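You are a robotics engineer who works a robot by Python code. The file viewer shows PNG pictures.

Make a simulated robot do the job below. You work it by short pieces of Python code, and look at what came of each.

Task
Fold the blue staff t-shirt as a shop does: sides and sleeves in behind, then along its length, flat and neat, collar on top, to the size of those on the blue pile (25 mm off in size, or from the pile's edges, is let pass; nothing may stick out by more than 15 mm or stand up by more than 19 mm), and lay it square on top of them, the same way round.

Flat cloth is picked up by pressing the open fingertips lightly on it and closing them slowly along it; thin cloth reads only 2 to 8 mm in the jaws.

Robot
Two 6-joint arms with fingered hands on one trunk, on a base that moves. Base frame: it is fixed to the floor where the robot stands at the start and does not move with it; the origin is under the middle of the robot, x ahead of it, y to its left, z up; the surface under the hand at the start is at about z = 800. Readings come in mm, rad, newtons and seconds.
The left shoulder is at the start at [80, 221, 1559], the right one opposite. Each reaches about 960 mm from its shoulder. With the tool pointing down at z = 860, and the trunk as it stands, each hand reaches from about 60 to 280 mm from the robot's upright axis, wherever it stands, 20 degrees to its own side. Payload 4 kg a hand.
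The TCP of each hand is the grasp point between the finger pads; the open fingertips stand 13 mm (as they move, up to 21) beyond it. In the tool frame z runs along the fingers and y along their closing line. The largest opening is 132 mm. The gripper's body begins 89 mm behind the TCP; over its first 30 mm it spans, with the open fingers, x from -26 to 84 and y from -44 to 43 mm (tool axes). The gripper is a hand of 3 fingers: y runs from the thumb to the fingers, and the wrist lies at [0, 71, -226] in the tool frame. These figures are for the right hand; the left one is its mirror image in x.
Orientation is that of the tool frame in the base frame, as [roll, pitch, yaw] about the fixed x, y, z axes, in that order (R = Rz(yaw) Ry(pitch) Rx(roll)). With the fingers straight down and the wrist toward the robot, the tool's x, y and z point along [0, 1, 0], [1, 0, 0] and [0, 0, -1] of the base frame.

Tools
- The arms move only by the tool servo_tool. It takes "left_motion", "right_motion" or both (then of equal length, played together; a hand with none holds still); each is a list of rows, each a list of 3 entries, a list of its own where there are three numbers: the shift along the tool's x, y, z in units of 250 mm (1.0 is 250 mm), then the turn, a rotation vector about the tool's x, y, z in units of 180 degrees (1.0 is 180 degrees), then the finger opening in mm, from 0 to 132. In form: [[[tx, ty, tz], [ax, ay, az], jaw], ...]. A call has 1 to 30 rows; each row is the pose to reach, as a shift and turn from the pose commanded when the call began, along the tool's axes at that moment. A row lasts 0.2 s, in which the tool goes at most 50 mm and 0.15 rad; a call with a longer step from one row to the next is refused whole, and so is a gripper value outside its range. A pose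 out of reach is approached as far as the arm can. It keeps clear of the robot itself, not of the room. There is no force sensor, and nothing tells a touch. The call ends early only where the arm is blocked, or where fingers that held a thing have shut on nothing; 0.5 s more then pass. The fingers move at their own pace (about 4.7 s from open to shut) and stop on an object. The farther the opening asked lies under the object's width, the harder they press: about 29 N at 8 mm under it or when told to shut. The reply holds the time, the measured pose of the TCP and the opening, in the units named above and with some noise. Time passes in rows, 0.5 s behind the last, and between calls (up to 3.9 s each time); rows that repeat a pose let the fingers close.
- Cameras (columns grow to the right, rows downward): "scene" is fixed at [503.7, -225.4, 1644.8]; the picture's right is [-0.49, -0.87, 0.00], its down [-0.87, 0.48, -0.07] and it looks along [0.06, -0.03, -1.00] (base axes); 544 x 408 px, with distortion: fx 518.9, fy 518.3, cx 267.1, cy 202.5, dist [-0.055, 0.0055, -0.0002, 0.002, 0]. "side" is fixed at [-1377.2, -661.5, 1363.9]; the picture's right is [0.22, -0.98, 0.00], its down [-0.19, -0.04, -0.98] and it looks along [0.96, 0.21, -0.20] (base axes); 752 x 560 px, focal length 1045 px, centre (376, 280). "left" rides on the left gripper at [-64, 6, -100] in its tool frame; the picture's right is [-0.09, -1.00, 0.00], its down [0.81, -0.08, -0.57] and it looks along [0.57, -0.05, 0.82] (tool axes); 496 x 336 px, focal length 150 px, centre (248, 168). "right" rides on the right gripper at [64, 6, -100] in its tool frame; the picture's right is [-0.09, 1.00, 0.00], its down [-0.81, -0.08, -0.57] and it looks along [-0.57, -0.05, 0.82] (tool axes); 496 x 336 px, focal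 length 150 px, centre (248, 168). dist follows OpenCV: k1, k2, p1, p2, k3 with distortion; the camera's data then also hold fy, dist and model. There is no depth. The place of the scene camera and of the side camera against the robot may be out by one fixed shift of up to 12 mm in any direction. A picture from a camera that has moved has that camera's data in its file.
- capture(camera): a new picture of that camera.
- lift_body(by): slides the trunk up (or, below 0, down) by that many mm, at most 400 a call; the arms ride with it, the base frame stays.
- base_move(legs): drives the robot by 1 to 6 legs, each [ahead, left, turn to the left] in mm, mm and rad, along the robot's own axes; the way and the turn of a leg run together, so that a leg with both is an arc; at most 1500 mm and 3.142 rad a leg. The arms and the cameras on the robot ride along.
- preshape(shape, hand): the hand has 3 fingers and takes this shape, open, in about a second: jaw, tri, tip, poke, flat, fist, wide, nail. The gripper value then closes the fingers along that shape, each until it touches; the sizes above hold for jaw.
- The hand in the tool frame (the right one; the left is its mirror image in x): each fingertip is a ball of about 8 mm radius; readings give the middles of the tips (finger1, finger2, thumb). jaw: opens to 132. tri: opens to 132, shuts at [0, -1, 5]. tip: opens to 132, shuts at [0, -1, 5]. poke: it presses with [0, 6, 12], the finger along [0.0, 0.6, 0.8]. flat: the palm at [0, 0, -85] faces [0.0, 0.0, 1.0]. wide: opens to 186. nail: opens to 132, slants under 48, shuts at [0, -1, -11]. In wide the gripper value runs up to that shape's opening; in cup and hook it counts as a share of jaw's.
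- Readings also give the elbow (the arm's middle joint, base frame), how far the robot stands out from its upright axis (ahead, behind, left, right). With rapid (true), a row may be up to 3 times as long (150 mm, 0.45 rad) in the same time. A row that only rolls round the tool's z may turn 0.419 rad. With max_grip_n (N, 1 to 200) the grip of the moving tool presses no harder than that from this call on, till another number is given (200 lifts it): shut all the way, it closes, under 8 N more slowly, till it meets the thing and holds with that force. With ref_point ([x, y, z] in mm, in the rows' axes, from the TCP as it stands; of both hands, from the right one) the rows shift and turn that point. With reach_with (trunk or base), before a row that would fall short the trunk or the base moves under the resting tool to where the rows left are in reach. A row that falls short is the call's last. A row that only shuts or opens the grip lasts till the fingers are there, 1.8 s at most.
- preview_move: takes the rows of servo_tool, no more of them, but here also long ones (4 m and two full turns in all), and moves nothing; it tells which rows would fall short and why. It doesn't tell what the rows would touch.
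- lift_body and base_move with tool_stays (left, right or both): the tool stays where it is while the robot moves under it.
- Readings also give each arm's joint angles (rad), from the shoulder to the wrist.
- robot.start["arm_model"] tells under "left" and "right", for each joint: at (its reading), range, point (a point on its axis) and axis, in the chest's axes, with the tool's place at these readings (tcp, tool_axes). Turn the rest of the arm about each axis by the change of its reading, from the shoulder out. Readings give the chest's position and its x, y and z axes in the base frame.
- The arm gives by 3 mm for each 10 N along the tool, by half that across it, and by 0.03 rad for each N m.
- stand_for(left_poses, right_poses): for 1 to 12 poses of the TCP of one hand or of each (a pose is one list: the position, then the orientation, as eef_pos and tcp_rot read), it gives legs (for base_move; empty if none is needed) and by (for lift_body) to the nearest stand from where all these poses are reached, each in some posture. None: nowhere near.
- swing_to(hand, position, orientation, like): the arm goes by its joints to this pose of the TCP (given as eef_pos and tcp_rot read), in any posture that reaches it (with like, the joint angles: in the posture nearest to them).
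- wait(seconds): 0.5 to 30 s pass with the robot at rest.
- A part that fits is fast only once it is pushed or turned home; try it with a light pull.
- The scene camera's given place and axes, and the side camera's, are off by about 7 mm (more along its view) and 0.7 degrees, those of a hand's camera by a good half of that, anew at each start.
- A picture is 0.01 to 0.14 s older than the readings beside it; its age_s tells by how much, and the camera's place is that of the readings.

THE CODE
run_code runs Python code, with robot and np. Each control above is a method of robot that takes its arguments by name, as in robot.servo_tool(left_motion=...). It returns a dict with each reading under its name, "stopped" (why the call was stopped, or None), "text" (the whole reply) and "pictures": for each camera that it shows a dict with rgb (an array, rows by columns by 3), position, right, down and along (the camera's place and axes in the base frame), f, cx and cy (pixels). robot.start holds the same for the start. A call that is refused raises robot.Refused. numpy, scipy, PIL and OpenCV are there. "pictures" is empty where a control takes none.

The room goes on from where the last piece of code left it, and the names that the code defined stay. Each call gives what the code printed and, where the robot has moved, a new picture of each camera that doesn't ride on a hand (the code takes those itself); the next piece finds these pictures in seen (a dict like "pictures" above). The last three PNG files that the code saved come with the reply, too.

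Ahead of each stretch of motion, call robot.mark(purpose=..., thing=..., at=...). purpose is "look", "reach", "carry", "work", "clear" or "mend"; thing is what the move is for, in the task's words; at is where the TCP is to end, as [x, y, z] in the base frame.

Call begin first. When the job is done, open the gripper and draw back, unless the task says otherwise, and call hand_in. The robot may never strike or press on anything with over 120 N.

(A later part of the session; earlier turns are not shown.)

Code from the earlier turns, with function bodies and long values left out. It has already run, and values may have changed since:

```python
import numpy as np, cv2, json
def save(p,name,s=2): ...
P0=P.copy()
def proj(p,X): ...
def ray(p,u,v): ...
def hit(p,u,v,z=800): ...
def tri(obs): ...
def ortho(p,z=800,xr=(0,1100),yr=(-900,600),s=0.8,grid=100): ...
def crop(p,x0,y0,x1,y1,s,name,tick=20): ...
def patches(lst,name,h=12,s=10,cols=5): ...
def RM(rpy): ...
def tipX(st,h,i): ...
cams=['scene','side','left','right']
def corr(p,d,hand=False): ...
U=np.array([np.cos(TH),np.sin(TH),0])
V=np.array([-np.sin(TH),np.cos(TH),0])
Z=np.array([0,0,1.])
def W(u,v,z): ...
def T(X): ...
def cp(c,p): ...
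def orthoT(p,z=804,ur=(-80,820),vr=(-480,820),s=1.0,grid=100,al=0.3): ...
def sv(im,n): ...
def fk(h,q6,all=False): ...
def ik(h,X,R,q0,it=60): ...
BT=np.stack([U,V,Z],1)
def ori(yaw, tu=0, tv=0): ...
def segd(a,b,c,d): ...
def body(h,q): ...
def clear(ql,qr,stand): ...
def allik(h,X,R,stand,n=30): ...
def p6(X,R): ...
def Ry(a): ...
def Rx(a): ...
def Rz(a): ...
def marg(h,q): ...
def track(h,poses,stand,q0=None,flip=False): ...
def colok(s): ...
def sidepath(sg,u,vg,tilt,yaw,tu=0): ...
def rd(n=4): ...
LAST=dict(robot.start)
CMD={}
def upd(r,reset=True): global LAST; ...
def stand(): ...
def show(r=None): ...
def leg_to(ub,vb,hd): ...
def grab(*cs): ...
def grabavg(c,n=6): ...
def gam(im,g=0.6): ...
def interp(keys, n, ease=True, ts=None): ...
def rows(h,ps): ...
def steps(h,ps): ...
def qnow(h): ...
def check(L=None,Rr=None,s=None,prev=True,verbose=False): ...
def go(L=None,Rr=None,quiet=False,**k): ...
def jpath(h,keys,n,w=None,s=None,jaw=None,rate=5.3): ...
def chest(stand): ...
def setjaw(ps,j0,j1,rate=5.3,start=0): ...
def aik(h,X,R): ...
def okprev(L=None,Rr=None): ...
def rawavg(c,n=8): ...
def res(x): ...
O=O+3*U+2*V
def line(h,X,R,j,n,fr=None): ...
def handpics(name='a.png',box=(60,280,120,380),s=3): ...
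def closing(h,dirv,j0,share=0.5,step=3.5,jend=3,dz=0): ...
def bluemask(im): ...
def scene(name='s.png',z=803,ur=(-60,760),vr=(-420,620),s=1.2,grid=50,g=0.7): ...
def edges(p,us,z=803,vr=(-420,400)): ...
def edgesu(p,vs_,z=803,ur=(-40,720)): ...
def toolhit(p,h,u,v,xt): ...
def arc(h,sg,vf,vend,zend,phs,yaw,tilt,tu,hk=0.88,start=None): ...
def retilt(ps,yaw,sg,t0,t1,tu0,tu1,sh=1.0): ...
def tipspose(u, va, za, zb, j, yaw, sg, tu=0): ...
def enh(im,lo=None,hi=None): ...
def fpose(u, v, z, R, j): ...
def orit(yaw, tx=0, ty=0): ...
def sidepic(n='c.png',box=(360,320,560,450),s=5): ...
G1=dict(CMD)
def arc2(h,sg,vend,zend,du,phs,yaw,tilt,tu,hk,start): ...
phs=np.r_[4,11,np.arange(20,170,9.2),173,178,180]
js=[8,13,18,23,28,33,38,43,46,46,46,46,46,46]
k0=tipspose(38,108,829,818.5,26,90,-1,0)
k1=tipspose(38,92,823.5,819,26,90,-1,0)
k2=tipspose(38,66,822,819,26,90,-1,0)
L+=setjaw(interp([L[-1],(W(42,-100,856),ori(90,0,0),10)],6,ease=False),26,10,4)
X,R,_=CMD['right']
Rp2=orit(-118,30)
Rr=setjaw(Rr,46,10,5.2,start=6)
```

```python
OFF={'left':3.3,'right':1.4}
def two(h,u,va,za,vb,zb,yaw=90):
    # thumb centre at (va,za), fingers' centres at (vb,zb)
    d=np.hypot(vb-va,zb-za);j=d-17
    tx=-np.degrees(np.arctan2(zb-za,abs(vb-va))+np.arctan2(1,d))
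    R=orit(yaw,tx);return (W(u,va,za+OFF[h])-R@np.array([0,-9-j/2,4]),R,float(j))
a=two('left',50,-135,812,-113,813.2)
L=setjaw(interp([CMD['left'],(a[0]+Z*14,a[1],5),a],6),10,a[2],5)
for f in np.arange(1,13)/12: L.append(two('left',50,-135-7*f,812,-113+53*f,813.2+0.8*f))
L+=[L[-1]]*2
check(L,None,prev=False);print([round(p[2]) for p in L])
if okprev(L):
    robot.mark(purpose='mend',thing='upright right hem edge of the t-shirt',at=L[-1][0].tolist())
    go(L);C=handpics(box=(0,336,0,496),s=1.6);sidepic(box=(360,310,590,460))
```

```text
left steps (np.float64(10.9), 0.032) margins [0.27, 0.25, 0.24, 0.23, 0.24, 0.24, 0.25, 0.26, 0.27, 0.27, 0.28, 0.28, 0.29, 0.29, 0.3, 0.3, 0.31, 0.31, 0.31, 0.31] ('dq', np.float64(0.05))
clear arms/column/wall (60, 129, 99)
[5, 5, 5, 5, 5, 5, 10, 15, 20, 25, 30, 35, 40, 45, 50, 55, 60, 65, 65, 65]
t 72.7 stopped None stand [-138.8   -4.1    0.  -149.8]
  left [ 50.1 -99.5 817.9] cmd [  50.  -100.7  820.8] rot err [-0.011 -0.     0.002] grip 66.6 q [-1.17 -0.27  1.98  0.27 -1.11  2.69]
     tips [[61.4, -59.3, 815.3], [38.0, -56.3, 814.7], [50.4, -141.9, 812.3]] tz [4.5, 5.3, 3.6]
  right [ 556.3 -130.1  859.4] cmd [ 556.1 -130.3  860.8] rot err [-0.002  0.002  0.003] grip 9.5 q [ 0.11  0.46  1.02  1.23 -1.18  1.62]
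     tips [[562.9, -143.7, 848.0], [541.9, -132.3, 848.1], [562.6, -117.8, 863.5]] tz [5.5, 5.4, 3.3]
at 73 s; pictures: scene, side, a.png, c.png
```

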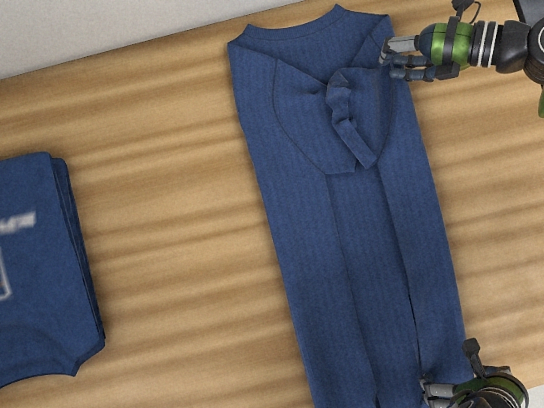

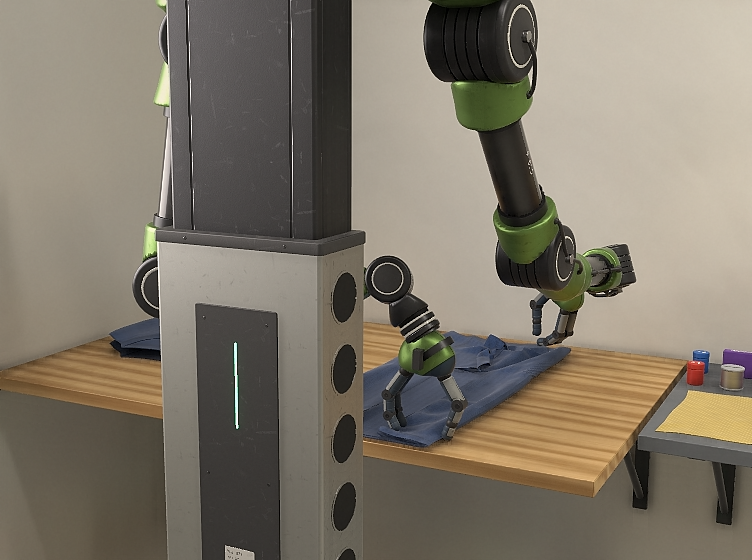

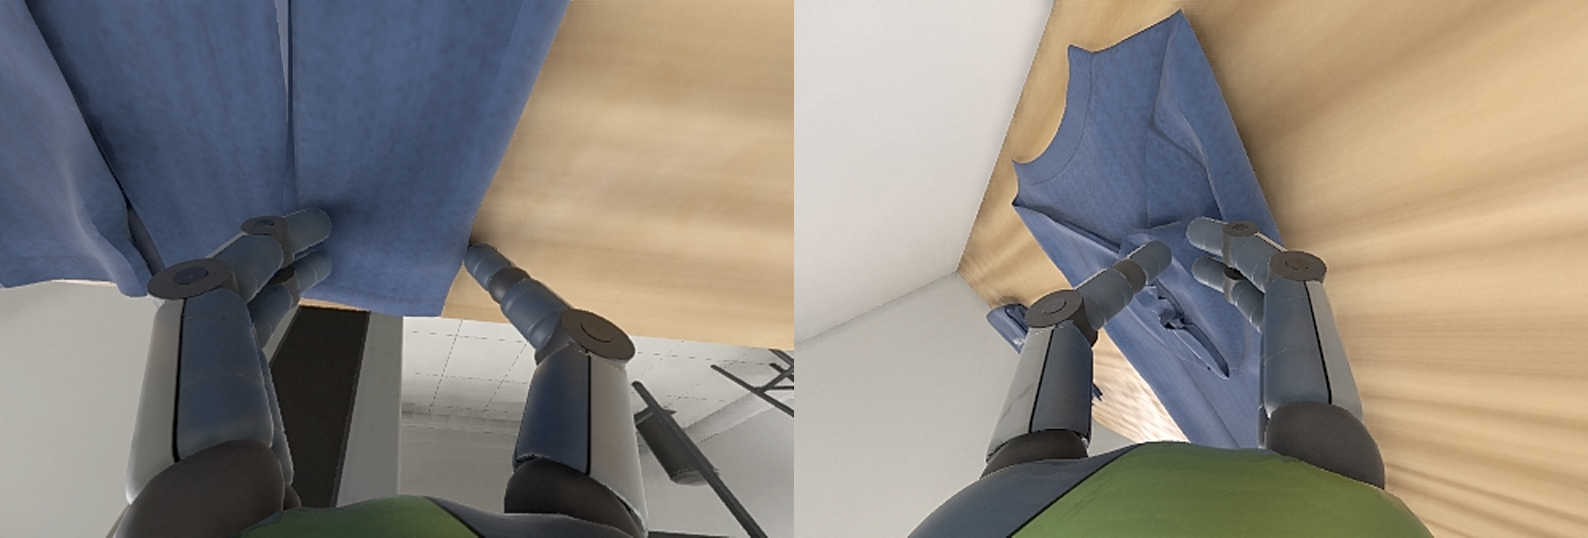

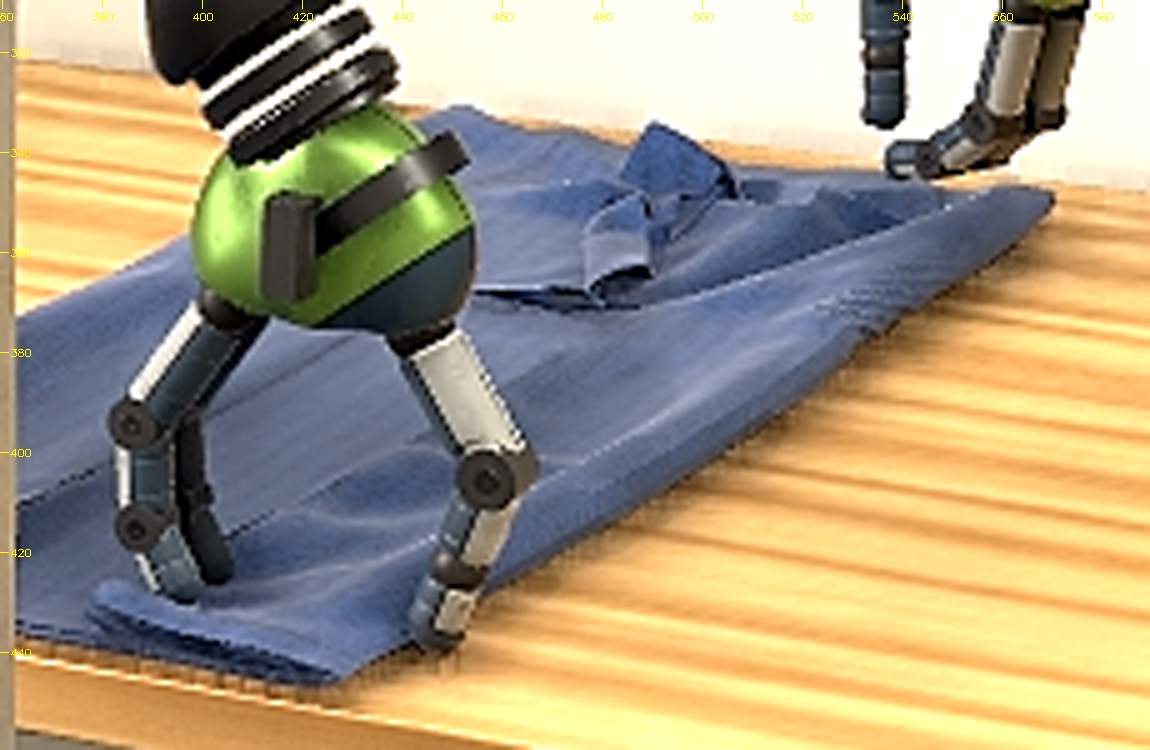

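```python
edges(C['left'],[10,50,90,130],z=804,vr=(-260,0))
X,R,_=CMD['left']
def fp2(u,v,z): return two('left',u,v-82,z+5,v,z)
L=[(X+Z*12,R,65.),fp2(54,-82,832),fp2(58,-106,826),fp2(58,-108,815),fp2(58,-108,809.5)]+[fp2(58,-108-d,809.5) for d in (0,4,9,14,18,18)]+[fp2(58,-126,820),fp2(70,-120,845)]
check(L,None,prev=False)
if okprev(L):
    robot.mark(purpose='mend',thing='right hem corner of the t-shirt',at=L[-3][0].tolist())
    go(L);C=handpics(box=(0,336,0,496),s=1.6);sidepic(box=(360,310,590,460));p=scene(vr=(-300,300),s=1.4);edges(C['left'],[10,50,90,130],z=804,vr=(-260,200));edges(p,[80,150,250,350,450,550,650],vr=(-300,300))
```

```text
u 10 [(-4.0, 1), (-33.0, -1), (-39.0, 1), (-130.5, -1), (-168.5, 1), (-204.5, -1)]
u 50 [(-24.5, -1), (-25.5, 1), (-30.5, -1), (-31.0, 1), (-32.0, -1), (-40.0, 1), (-147.0, -1)]
u 90 [(-137.5, -1)]
u 130 [(-142.0, -1)]
left steps (np.float64(28.4), 0.085) margins [0.3, 0.32, 0.31, 0.32, 0.32, 0.32, 0.32, 0.31, 0.3, 0.3, 0.3, 0.29, 0.3] ('dq', np.float64(0.08))
clear arms/column/wall (48, 129, 99)
t 76.1 stopped None stand [-138.8   -4.1    0.  -149.8]
  left [  69.7 -159.9  851.3] cmd [  70.  -160.3  855.3] rot err [-0.003  0.     0.002] grip 64.7 q [-1.16 -0.15  1.95  0.3  -1.12  2.69]
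     tips [[82.1, -119.8, 844.7], [58.2, -120.8, 844.3], [70.0, -202.6, 849.6]] tz [4.8, 5.2, 3.6]
  right [ 555.9 -130.2  858.9] cmd [ 556.1 -130.3  860.8] rot err [-0.002  0.002  0.003] grip 9.5 q [ 0.11  0.46  1.02  1.23 -1.18  1.62]
     tips [[562.5, -143.8, 847.5], [541.5, -132.4, 847.6], [562.2, -117.9, 863.0]] tz [5.5, 5.4, 3.3]
u 10 [(108.5, 1), (7.5, -1), (-5.0, 1), (-18.0, -1), (-92.0, 1), (-154.0, -1), (-254.5, 1)]
u 50 [(78.5, 1), (-81.0, -1), (-94.0, 1), (-154.0, -1)]
u 90 [(48.0, 1), (-152.5, -1)]
u 130 [(18.0, 1), (-153.5, -1)]
u 80 [(127.0, 1), (-154.5, -1)]
u 150 [(126.5, 1), (-155.0, -1)]
u 250 [(123.5, 1), (-157.5, -1)]
u 350 [(122.5, 1), (-159.5, -1)]
u 450 [(122.0, 1), (-161.0, -1)]
u 550 [(125.5, 1), (-168.0, -1), (-170.5, 1), (-180.5, -1), (-212.0, 1), (-216.0, -1), (-233.5, 1), (-237.5, -1), (-290.5, 1), (-291.5, -1)]
u 650 [(116.0, 1), (-166.0, -1)]
at 76 s; pictures: scene, side, a.png, c.png, s.png
```

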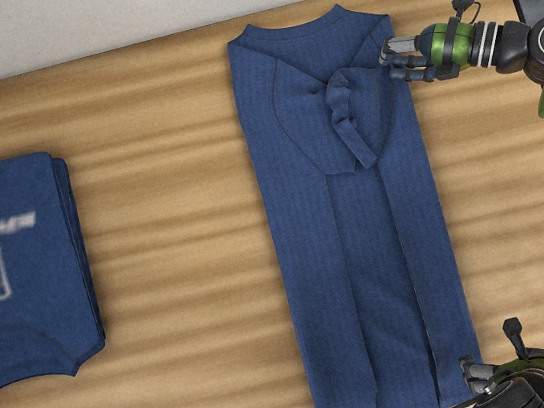

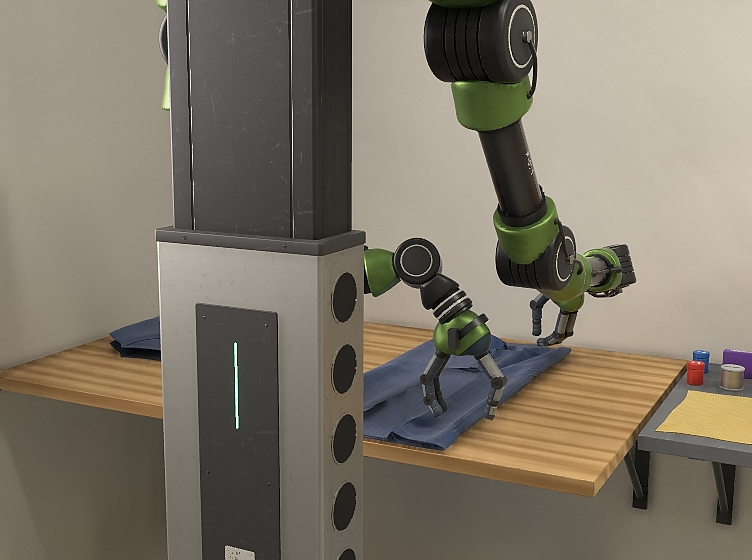

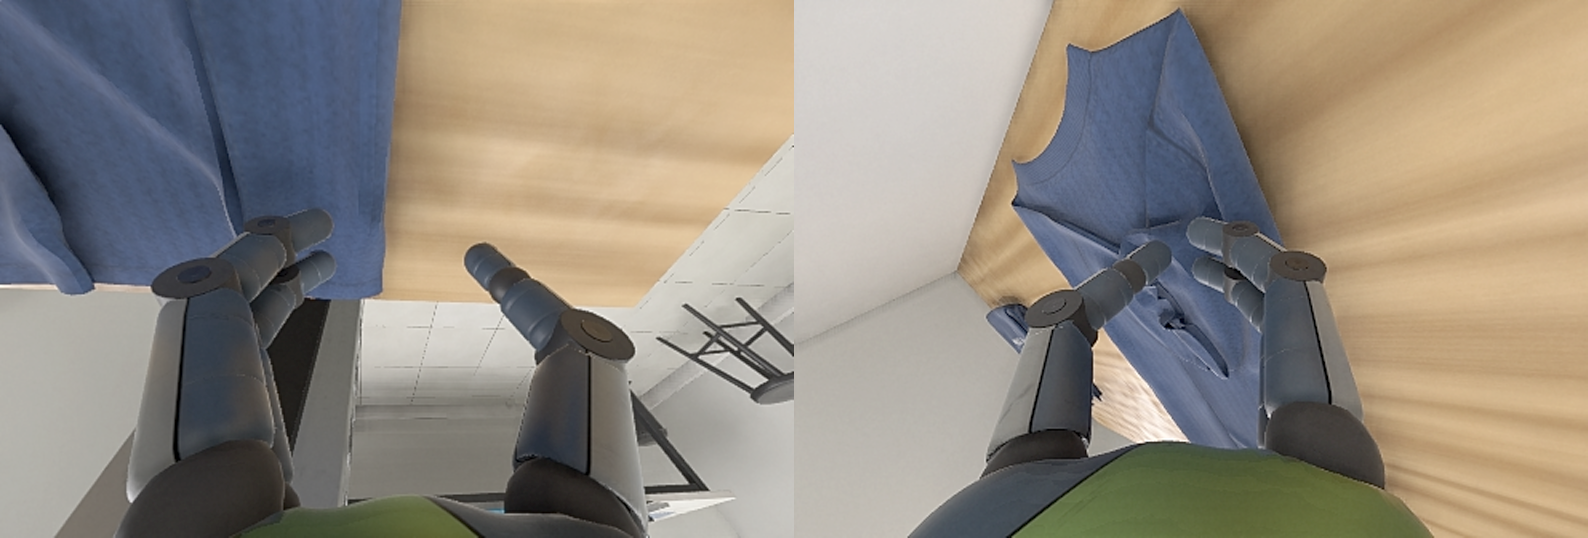

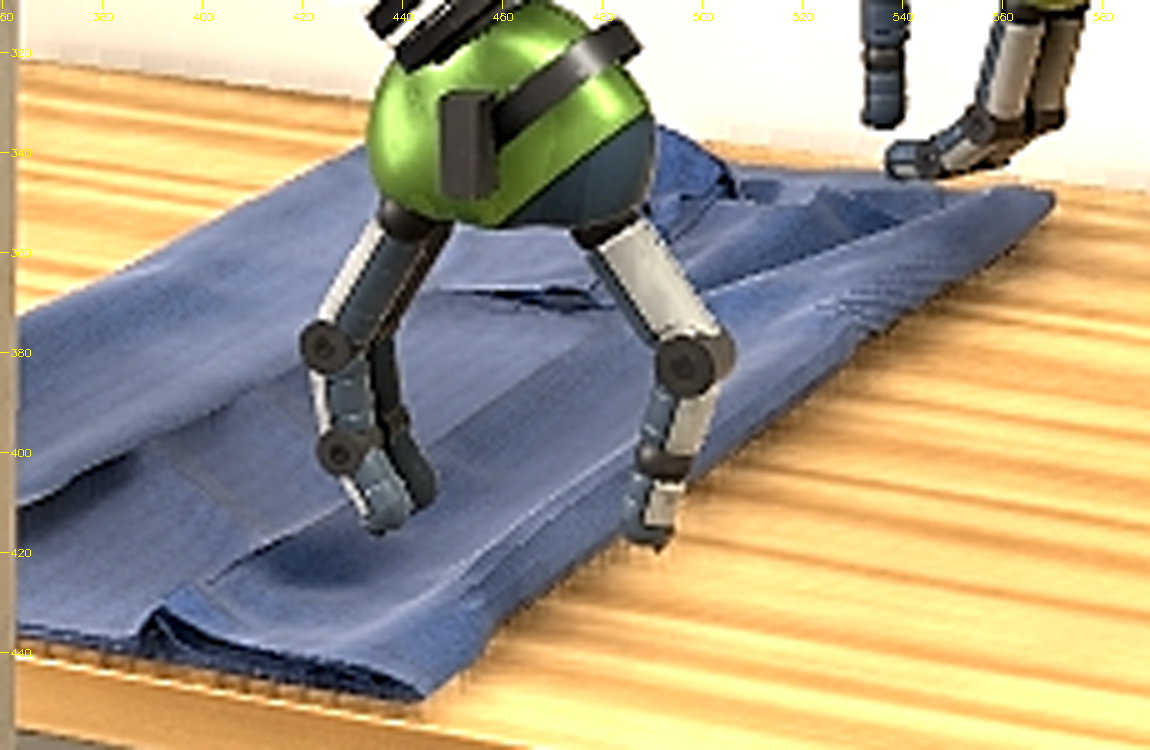

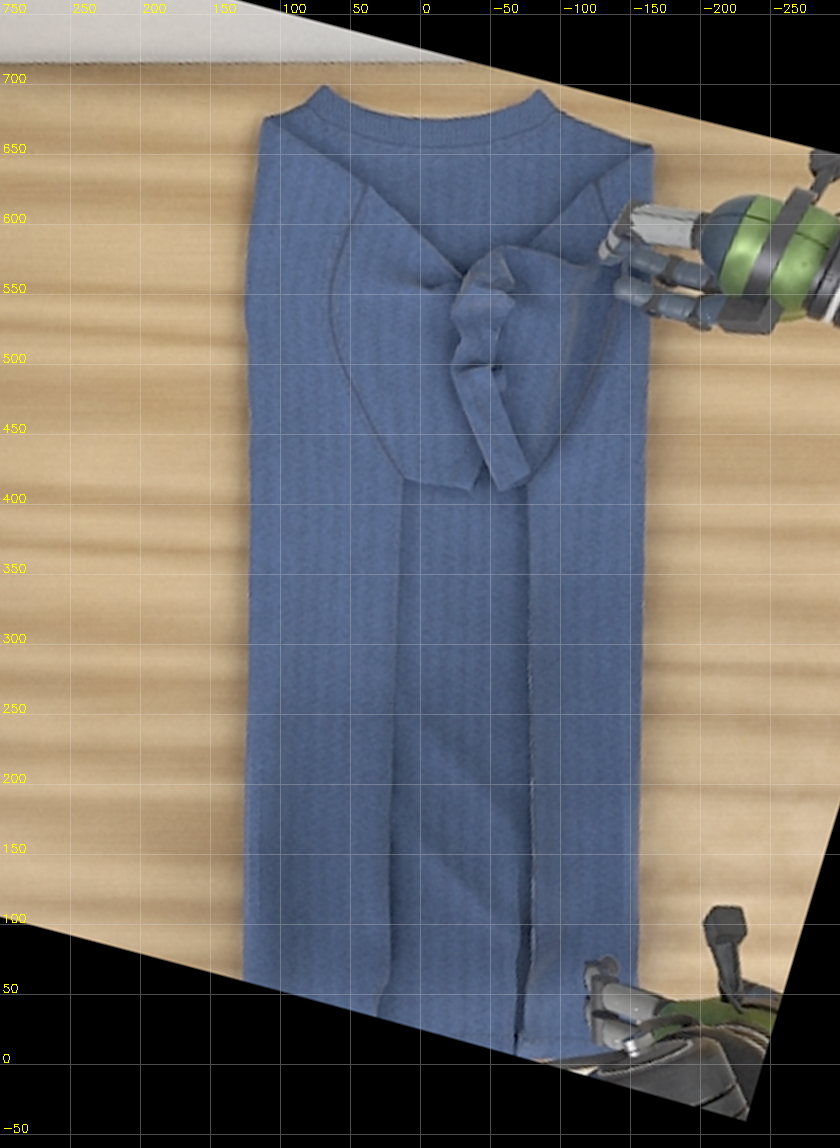

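```python
OFF={'left':3.6,'right':1.6}
def fq(h,u,v,z,R,j): return fpose(u,v,z+OFF[h],R,j)
Rs=orit(106,31);Rp2=orit(-118,30)
pin=fq('right',553,-143,809.8,Rp2,10)
s0=fq('left',518,-78,818,Rs,8)
n=15
L=interp([CMD['left'],(W(250,-90,890),orit(98,18),30),fq('left',500,-68,862,Rs,8),fq('left',518,-78,838,Rs,8),s0],n+3)
L=setjaw(L,65,8,5.2)
Rr=interp([CMD['right'],fq('right',553,-143,822,Rp2,10),pin],8);Rr=[CMD['right']]*3+Rr;Rr+=[pin]*(len(L)-len(Rr))
S=[fq('left',518-0.08*d,-78+d,np.interp(d,[0,30,120],[818,818.5,818]),Rs,8) for d in np.r_[6,np.arange(16,121,11),122]]
print(len(L+S));check(L+S,Rr+[pin]*len(S),prev=False)
if okprev(L+S,Rr+[pin]*len(S)):
    robot.mark(purpose='mend',thing='doubled-back end of the right sleeve',at=S[-1][0].tolist())
    go(L+S,Rr+[pin]*len(S));p=scene(vr=(-300,300),s=1.4);C=handpics(box=(0,336,0,496),s=1.6);sidepic(box=(360,310,590,460))
```

```text
30
left steps (np.float64(34.2), 0.047) margins [0.34, 0.41, 0.5, 0.53, 0.54, 0.57, 0.61, 0.66, 0.74, 0.8, 0.81, 0.83, 0.85, 0.88, 0.84, 0.69, 0.54, 0.47, 0.49, 0.51, 0.53, 0.55, 0.57, 0.58, 0.6, 0.61, 0.62, 0.63, 0.63, 0.64] ('dq', np.float64(0.15))
right steps (np.float64(6.2), 0.0) margins [0.69, 0.69, 0.69, 0.68, 0.65, 0.63, 0.6, 0.57, 0.54, 0.51, 0.5, 0.5, 0.5, 0.5, 0.5, 0.5, 0.5, 0.5, 0.5, 0.5, 0.5, 0.5, 0.5, 0.5, 0.5, 0.5, 0.5, 0.5, 0.5, 0.5] ('dq', np.float64(0.03))
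clear arms/column/wall (-8, 126, 98)
t 83.6 stopped None stand [-138.8   -4.1    0.  -149.7]
  left [510.3  36.9 830.4] cmd [510.4  36.6 832.1] rot err [-0.003 -0.001  0.006] grip 7.8 q [-0.02  0.43  0.98  1.27 -1.23  1.5 ]
     tips [[519.8, 47.4, 820.6], [496.2, 41.6, 820.0], [513.9, 23.3, 833.1]] tz [4.6, 4.6, 4.9]
  right [ 557.8 -134.9  822.9] cmd [ 557.1 -135.3  822.2] rot err [-0.002  0.004  0.001] grip 9.0 q [ 0.12  0.5   0.84  1.28 -1.15  1.47]
     tips [[564.2, -147.7, 811.6], [543.4, -137.1, 811.6], [564.0, -122.6, 827.0]] tz [5.7, 5.4, 3.3]
at 84 s; pictures: scene, side, s.png, a.png, c.png
```

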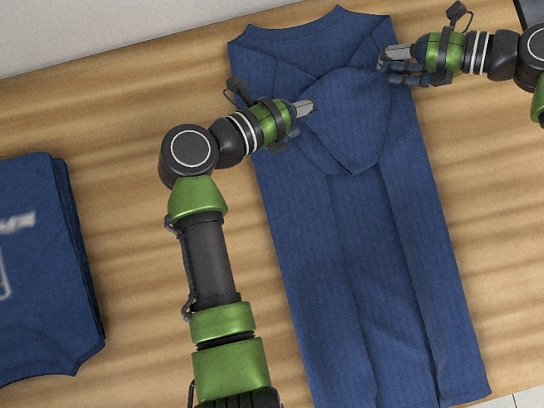

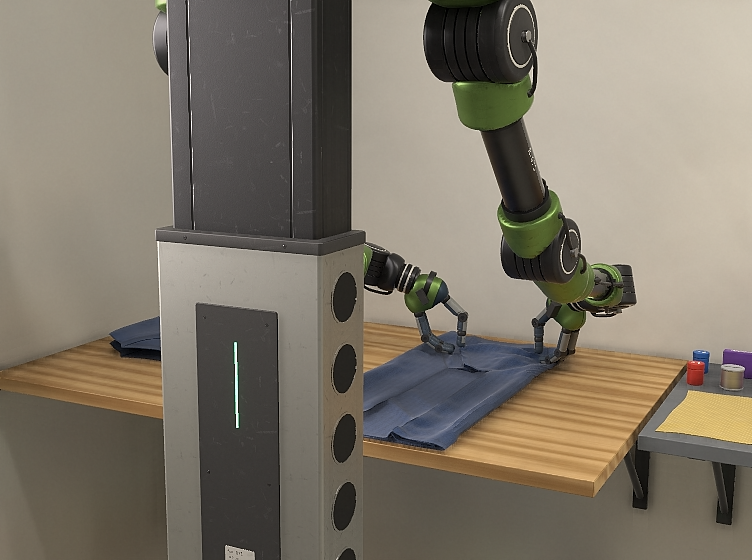

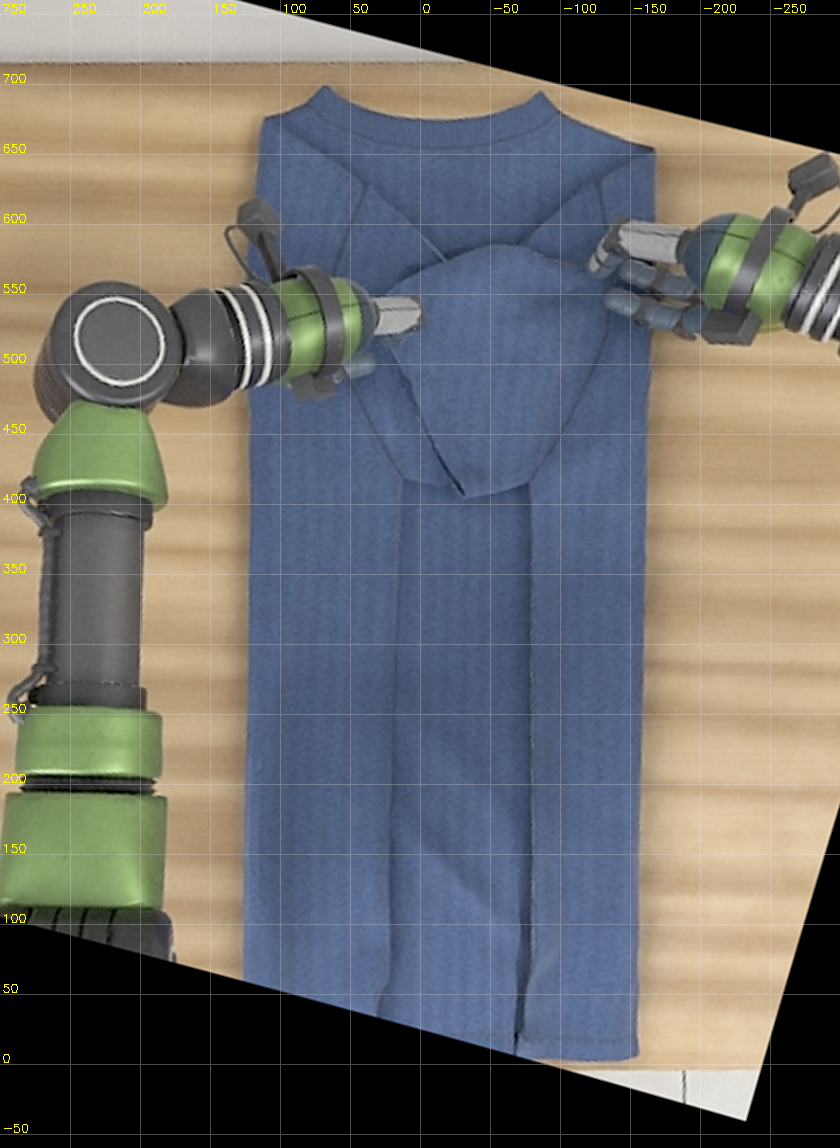

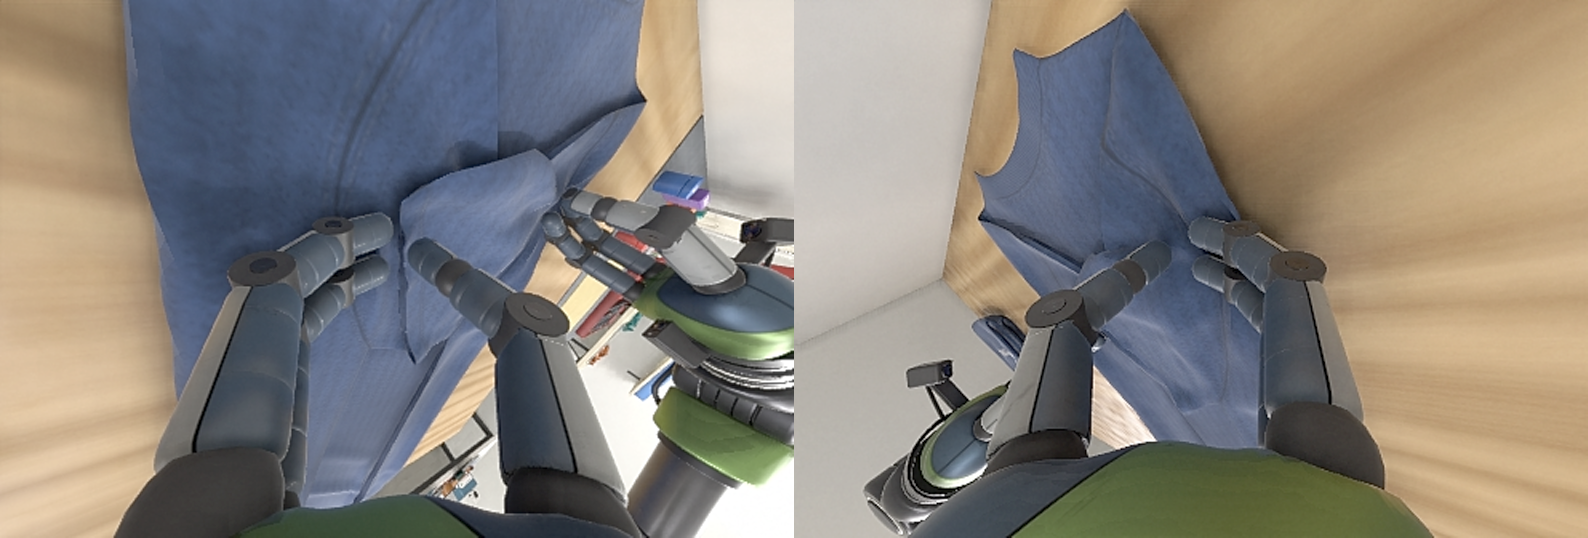

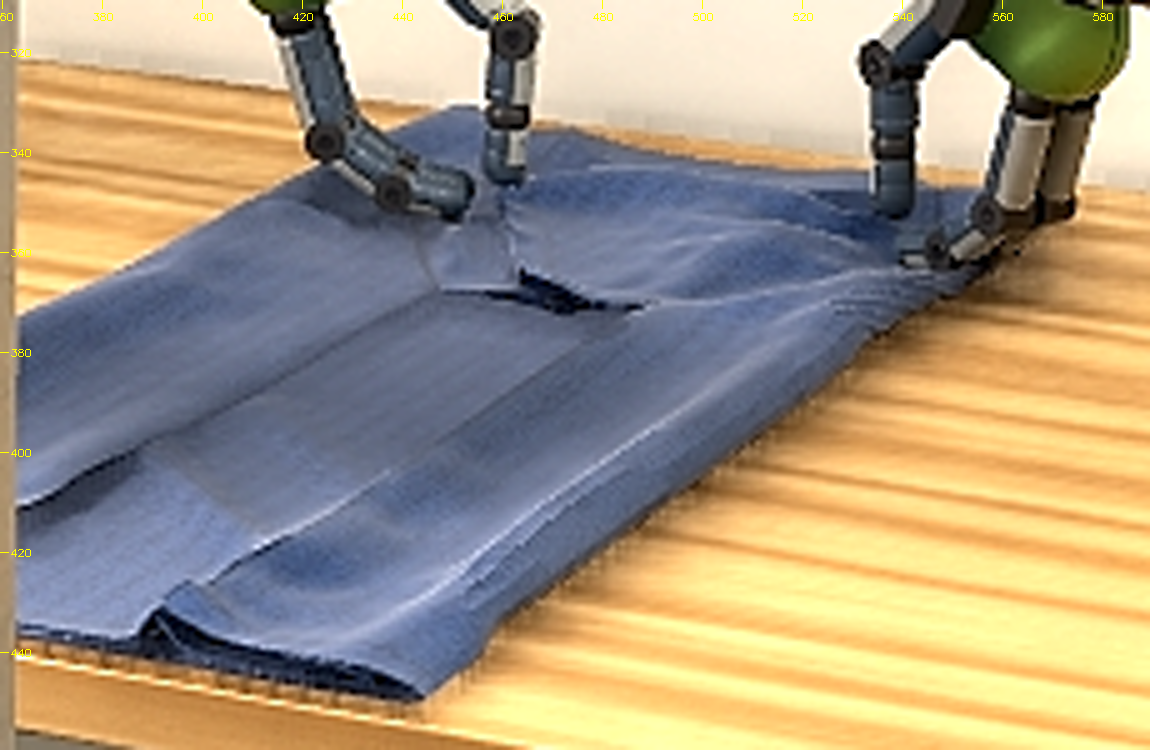

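```python
C={c:grabavg(c,6) for c in cams}
def at_u(p,uv,u):
    d=ray(p,*uv);o=T(p['position']);dd=BT.T@d;return (o+dd*(u-o[0])/dd[0]).round(1)
for uv,u in [((485,343.5),575),((505,353.5),525),((480,347),575),((393,426),10),((388,433),3),((442,449),5),((463,363),412)]: print(uv,at_u(C['side'],uv,u))
print('tri',T(tri([(C['left'],343,93),(C['side'],484,343.5)])[0]),tri([(C['left'],343,93),(C['side'],484,343.5)])[1])
# column front right edge from two side views
for pic,uv,stt in [(cp('side',P0['side']),(201.5,400),(0,-0.9,0)),(C['side'],(362.5,400),LAST['robot x, y, heading'])]:
    Rb=Rz(stt[2]);o=Rb.T@(pic['position']-[stt[0],stt[1],0]);d=Rb.T@ray(pic,*uv);print(o.round(),d.round(3),[ (o+d*(y-o[1])/d[1]).round() for y in(-135,-125,-115)])
crop(dict(rgb=enh(C['left']['rgb'])),230,40,420,240,5,'b.png')
sv(enh(orthoT(C['scene'],z=812,ur=(380,720),vr=(-200,150),s=3,grid=20,al=0.08)),'a.png')
```

```text
(485, 343.5) [575.   -6.2 820.2]
(505, 353.5) [525.  -67.2 818.4]
(480, 347) [575.    4.5 811.5]
(393, 426) [ 10.  -66.6 824.9]
(388, 433) [  3.  -61.4 814.9]
(442, 449) [   5.  -151.3  803.2]
(463, 363) [412.  -22.8 821.1]
tri [572.54516722 -11.67946046 832.3664441 ] [array([-18.6,   1.8]), array([ 3.3, -5.2])]
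[-1371.  -660.  1356.] [ 0.883  0.364 -0.298] [array([ -99., -135.,  926.]), array([ -74., -125.,  918.]), array([ -50., -115.,  910.])]
[-1250.  -724.  1356.] [ 0.849  0.434 -0.301] [array([ -97., -135.,  946.]), array([ -77., -125.,  939.]), array([ -58., -115.,  933.])]
at 84 s; pictures: b.png, a.png
```

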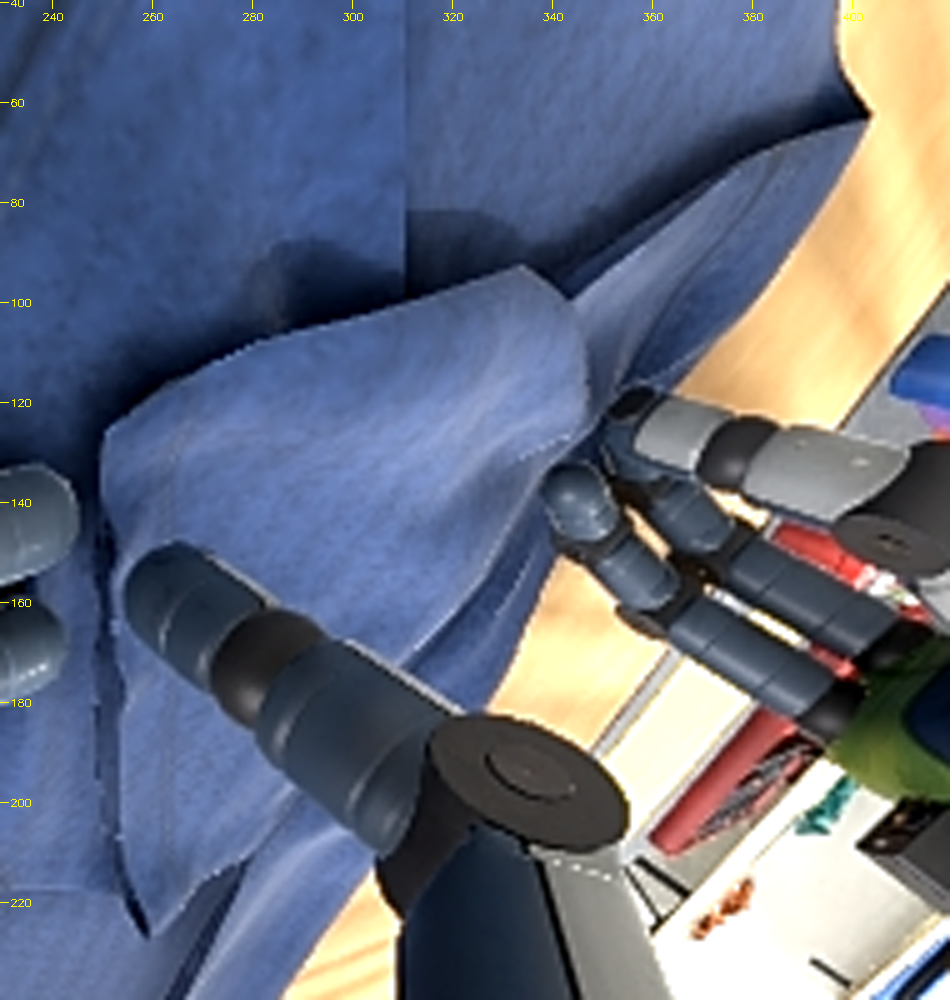

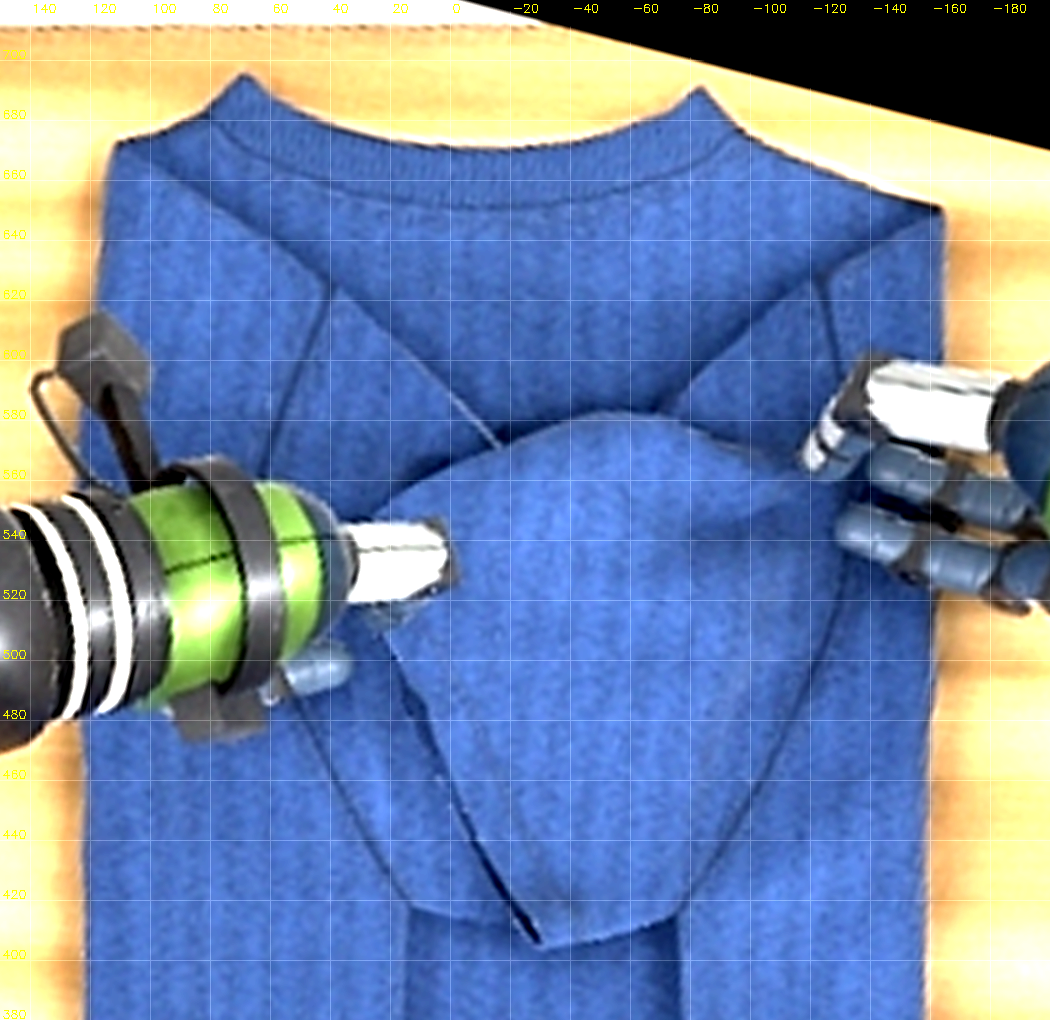

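```python
def oriF(yaw,tilt):  # lean the fingers toward +u
    return ori(yaw,tilt,0)
def foldkeys(h,yaw,tend=40):
    u0,v0={'left':(630,92),'right':(611,-135)}[h]
    a=[(W(u0+22,v0,816),oriF(yaw,0))]+[(W(u0-165*f,v0,816+170*f),oriF(yaw,12*f)) for f in np.linspace(0,1,5)]
    b=[(W(u0-465+(646-u0-u0+465)*f,v0,986-150*f*f),oriF(yaw,12+(tend-12)*f)) for f in np.linspace(0,1,8)]
    return a,b
for dz in (-200,-250,-300):
  for h,yaw in (('left',-176),('right',174)):
    a,b=foldkeys(h,yaw);s1=(-139,-4,0,dz);s2=(-439,-4,0,dz)
    ta=track(h,a,s1,np.array([0,0.5,1,0,-0.7,-2.9]))
    if ta is None: print(dz,h,None);continue
    tb=track(h,b,s2,ta[1][-1])
    print(dz,h,round(ta[0],2),round(tb[0],2))
    if dz==-250: print(ta[1].round(2));print(tb[1].round(2))
```

```text
-200 left None
-200 right 0.14 0.14
-250 left 0.13 0.13
[[-0.2   0.89  0.63 -0.23 -0.84 -2.77]
 [-0.21  0.77  0.85 -0.22 -0.94 -2.79]
 [-0.23  0.6   1.27 -0.22 -1.14 -2.83]
 [-0.25  0.49  1.57 -0.23 -1.28 -2.84]
 [-0.28  0.41  1.82 -0.26 -1.4  -2.86]
 [-0.31  0.36  2.03 -0.29 -1.51 -2.87]]
[[-0.31  0.36  2.03 -0.29 -1.51 -2.87]
 [-0.34  0.27  2.13 -0.33 -1.46 -2.85]
 [-0.37  0.16  2.21 -0.37 -1.37 -2.82]
 [-0.41  0.04  2.27 -0.43 -1.26 -2.76]
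 [-0.45 -0.09  2.3  -0.51 -1.12 -2.67]
 [-0.5  -0.22  2.3  -0.65 -0.97 -2.51]
 [-0.56 -0.34  2.25 -0.85 -0.83 -2.28]
 [-0.64 -0.44  2.16 -1.15 -0.75 -1.94]]
-250 right 0.1 0.1
[[-0.15  0.76  0.87 -0.21 -0.95 -2.82]
 [-0.16  0.68  1.02 -0.2  -1.02 -2.83]
 [-0.17  0.53  1.39 -0.2  -1.18 -2.86]
 [-0.19  0.43  1.67 -0.21 -1.31 -2.87]
 [-0.21  0.35  1.91 -0.23 -1.43 -2.89]
 [-0.24  0.31  2.12 -0.26 -1.54 -2.9 ]]
[[-0.24  0.31  2.12 -0.26 -1.54 -2.9 ]
 [-0.26  0.22  2.2  -0.29 -1.47 -2.89]
 [-0.28  0.12  2.27 -0.32 -1.38 -2.85]
 [-0.31  0.01  2.31 -0.37 -1.25 -2.8 ]
 [-0.34 -0.12  2.33 -0.43 -1.09 -2.72]
 [-0.37 -0.24  2.31 -0.54 -0.92 -2.59]
 [-0.41 -0.35  2.26 -0.73 -0.74 -2.38]
 [-0.46 -0.44  2.16 -1.04 -0.61 -2.03]]
-300 left 0.09 0.09
-300 right 0.06 0.06
at 84 s; pictures: none, as the robot has not moved
```

```python
OP=38.
def turnpath(h,sg,yaw0,yaw1,end,n):
    X0,R0,j0=CMD[h];t0=T(X0);vc=-10
    ks=[CMD[h],(X0+Z*35,R0,0),(W(490,vc+sg*150,925),ori(sg*70,14,-sg*14),0),(W(480,vc+sg*195,955),ori(sg*15,30,-sg*4),0),(W(480,vc+sg*205,965),ori(-sg*40,26),0),
        (W(520,vc+sg*195,968),ori(-sg*95,12),0),(W(595,vc+sg*150,965),ori(-sg*145,4),0),(end,ori(yaw1),0)]
    return setjaw(interp(ks,n),j0,OP,4,start=4)
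n=44
LT=turnpath('left',1,106,-176,W(647,92,958),n);RT=turnpath('right',-1,-118,174,W(628,-135,958),n)
check(LT,RT,prev=False)
print(robot.preview_move(left_motion=rows('left',LT[:22]),right_motion=rows('right',RT[:22]))['text'])
print(robot.preview_move(left_motion=rows('left',LT[1::2]),right_motion=rows('right',RT[1::2]))['text'])
```

```text
left steps (np.float64(27.2), 0.125) margins [0.72, 0.7, 0.6, 0.5, 0.39, 0.28, 0.2, 0.13, 0.06, 0.0, -0.05, -0.09, -0.13, -0.15, -0.17, -0.17, -0.21, -0.23, -0.25, -0.25, -0.24, -0.22, -0.19, -0.15, -0.12, -0.08, -0.04, 0.02, 0.07, 0.13, 0.19, 0.25, 0.32, 0.39, 0.46, 0.53, 0.6, 0.66, 0.67, 0.56, 0.45, 0.33, 0.24, 0.19] ('dq', np.float64(0.14))
right steps (np.float64(22.3), 0.128) margins [0.6, 0.68, 0.68, 0.57, 0.47, 0.37, 0.28, 0.19, 0.12, 0.06, -0.0, -0.06, -0.1, -0.14, -0.16, -0.18, -0.19, -0.22, -0.24, -0.25, -0.24, -0.23, -0.21, -0.17, -0.13, -0.1, -0.06, -0.01, 0.05, 0.1, 0.16, 0.23, 0.29, 0.37, 0.44, 0.51, 0.58, 0.65, 0.68, 0.57, 0.44, 0.31, 0.2, 0.15] ('dq', np.float64(0.14))
clear arms/column/wall (76, 129, 21)
left hand would fall short: row 11, 12, 13, 14, 15, 16, 17, 18, 19, 20, 21, 22 (row 11: joint 5 at its end (1 is at the shoulder); short by 5.0 mm and 0.07 rad; the last pose is in reach with the trunk moved by 100.0 mm; with reach_with the robot looks for a place from which the rows are in reach)
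right hand would fall short: row 12, 13, 14, 15, 16, 17, 18, 19, 20, 21, 22 (row 12: joint 5 at its end (1 is at the shoulder); short by 7.0 mm and 0.105 rad; the last pose is in reach with the trunk moved by 100.0 mm; with reach_with the robot looks for a place from which the rows are in reach)
left fingertips at the last pose, as now bent (base frame): [[666.0, -227.0, 961.0], [681.0, -209.0, 965.0], [657.0, -202.0, 954.0]]
right fingertips at the last pose, as now bent (base frame): [[580.0, -592.0, 960.0], [582.0, -616.0, 964.0], [556.0, -608.0, 952.0]]
left hand would fall short: row 6, 7, 8, 9, 10, 11, 12, 13, 14, 15, 16, 17, 18, 19, 20, 21, 22 (row 6: joint 5 at its end (1 is at the shoulder); short by 12.0 mm and 0.192 rad; another posture of the arm reaches the last pose; with reach_with the robot looks for a place from which the rows are in reach)
right hand would fall short: row 6, 7, 8, 9, 10, 11, 12, 13, 14, 15, 16, 17, 18, 19, 20, 21, 22 (row 6: joint 5 at its end (1 is at the shoulder); short by 7.0 mm and 0.105 rad; another posture of the arm reaches the last pose; with reach_with the robot looks for a place from which the rows are in reach)
left fingertips at the last pose, as now bent (base frame): [[792.0, -335.0, 952.0], [788.0, -359.0, 952.0], [814.0, -351.0, 953.0]]
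right fingertips at the last pose, as now bent (base frame): [[713.0, -571.0, 950.0], [721.0, -549.0, 951.0], [742.0, -569.0, 952.0]]
at 84 s; pictures: scene, side
```

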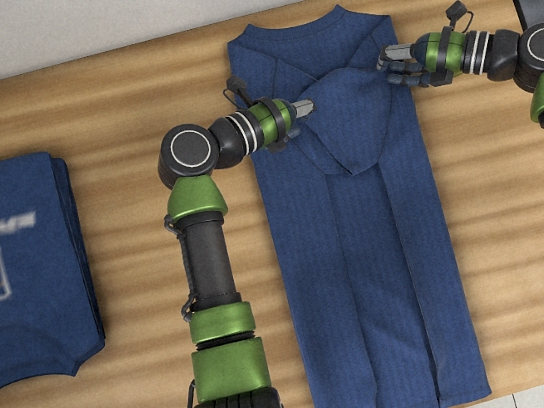

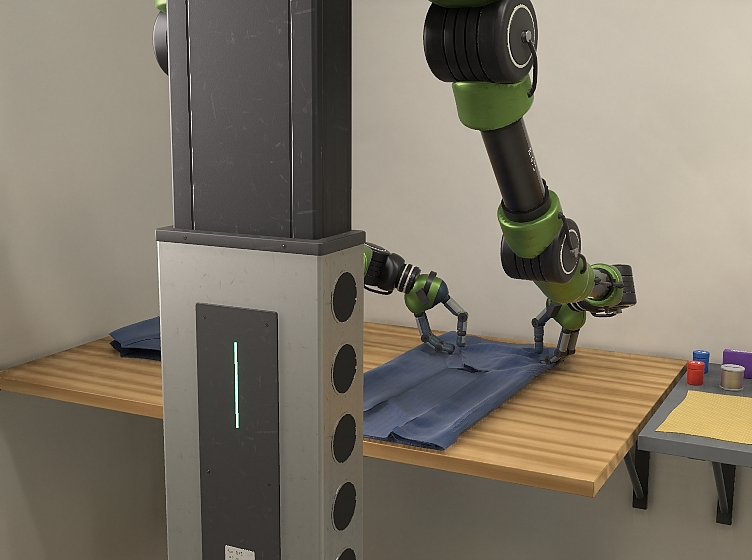

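```python
ps=grabavg('scene',4)
us=np.arange(690,740,0.5)
for v in (450,350,250,150,30):
    uv=proj(ps,O+us[:,None]*U+v*V+800*Z).astype(np.float32);l=cv2.remap(ps['rgb'],uv[None,:,0],uv[None,:,1],cv2.INTER_LINEAR)[0].astype(int)
    k=(l[:,0]-l[:,2]);print(v,us[np.argmax(k<(k[:10].mean()+k[-10:].mean())/2)])
def turnpath(h,sg,yaw0,yaw1,end,n):
    X0,R0,j0=CMD[h];vc=-10
    ks=[CMD[h],(X0+Z*35,R0,0),(W(535,vc+sg*150,895),ori(sg*70,26,-sg*14),0),(W(545,vc+sg*190,905),ori(sg*20,44,-sg*4),0),(W(545,vc+sg*205,910),ori(-sg*35,42),0),
        (W(560,vc+sg*195,930),ori(-sg*90,24),0),(W(600,vc+sg*150,950),ori(-sg*142,9),0),(end,ori(yaw1),0)]
    return setjaw(interp(ks,n),j0,OP,4,start=4)
n=42
LT=turnpath('left',1,106,-176,W(628,97,958),n);RT=turnpath('right',-1,-118,174,W(622,-133,958),n)
check(LT,RT,prev=False)
print(okprev(LT[:21],RT[:21]))
print(robot.preview_move(left_motion=rows('left',LT[1::2]),right_motion=rows('right',RT[1::2]))['text'])
```

```text
450 715.5
350 715.5
250 715.0
150 715.5
30 716.5
left steps (np.float64(25.6), 0.136) margins [0.73, 0.71, 0.65, 0.58, 0.52, 0.47, 0.43, 0.39, 0.35, 0.31, 0.29, 0.27, 0.27, 0.27, 0.28, 0.25, 0.23, 0.21, 0.21, 0.21, 0.23, 0.25, 0.27, 0.27, 0.29, 0.31, 0.33, 0.37, 0.4, 0.45, 0.5, 0.56, 0.61, 0.66, 0.71, 0.76, 0.76, 0.62, 0.48, 0.34, 0.22, 0.17] ('dq', np.float64(0.14))
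right steps (np.float64(22.1), 0.138) margins [0.61, 0.69, 0.71, 0.64, 0.57, 0.51, 0.45, 0.41, 0.36, 0.32, 0.29, 0.27, 0.26, 0.26, 0.27, 0.26, 0.24, 0.22, 0.21, 0.21, 0.22, 0.25, 0.27, 0.28, 0.29, 0.31, 0.33, 0.36, 0.4, 0.44, 0.49, 0.55, 0.6, 0.65, 0.7, 0.75, 0.78, 0.63, 0.48, 0.33, 0.21, 0.15] ('dq', np.float64(0.15))
clear arms/column/wall (74, 129, 40)
True
left hand would fall short: row 14, 15, 16, 17, 18, 19, 20, 21 (row 14: joint 5 at its end (1 is at the shoulder); short by 8.0 mm and 5.428 rad; another posture of the arm reaches the last pose; with reach_with the robot looks for a place from which the rows are in reach)
right hand would fall short: row 13, 14, 15, 16, 17, 18, 19, 20, 21 (row 13: joint 5 at its end (1 is at the shoulder); short by 6.0 mm and 5.149 rad; another posture of the arm reaches the last pose; with reach_with the robot looks for a place from which the rows are in reach)
left fingertips at the last pose, as now bent (base frame): [[775.0, -326.0, 952.0], [770.0, -349.0, 952.0], [797.0, -342.0, 953.0]]
right fingertips at the last pose, as now bent (base frame): [[707.0, -568.0, 950.0], [716.0, -545.0, 951.0], [737.0, -566.0, 952.0]]
at 84 s; pictures: scene, side
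```

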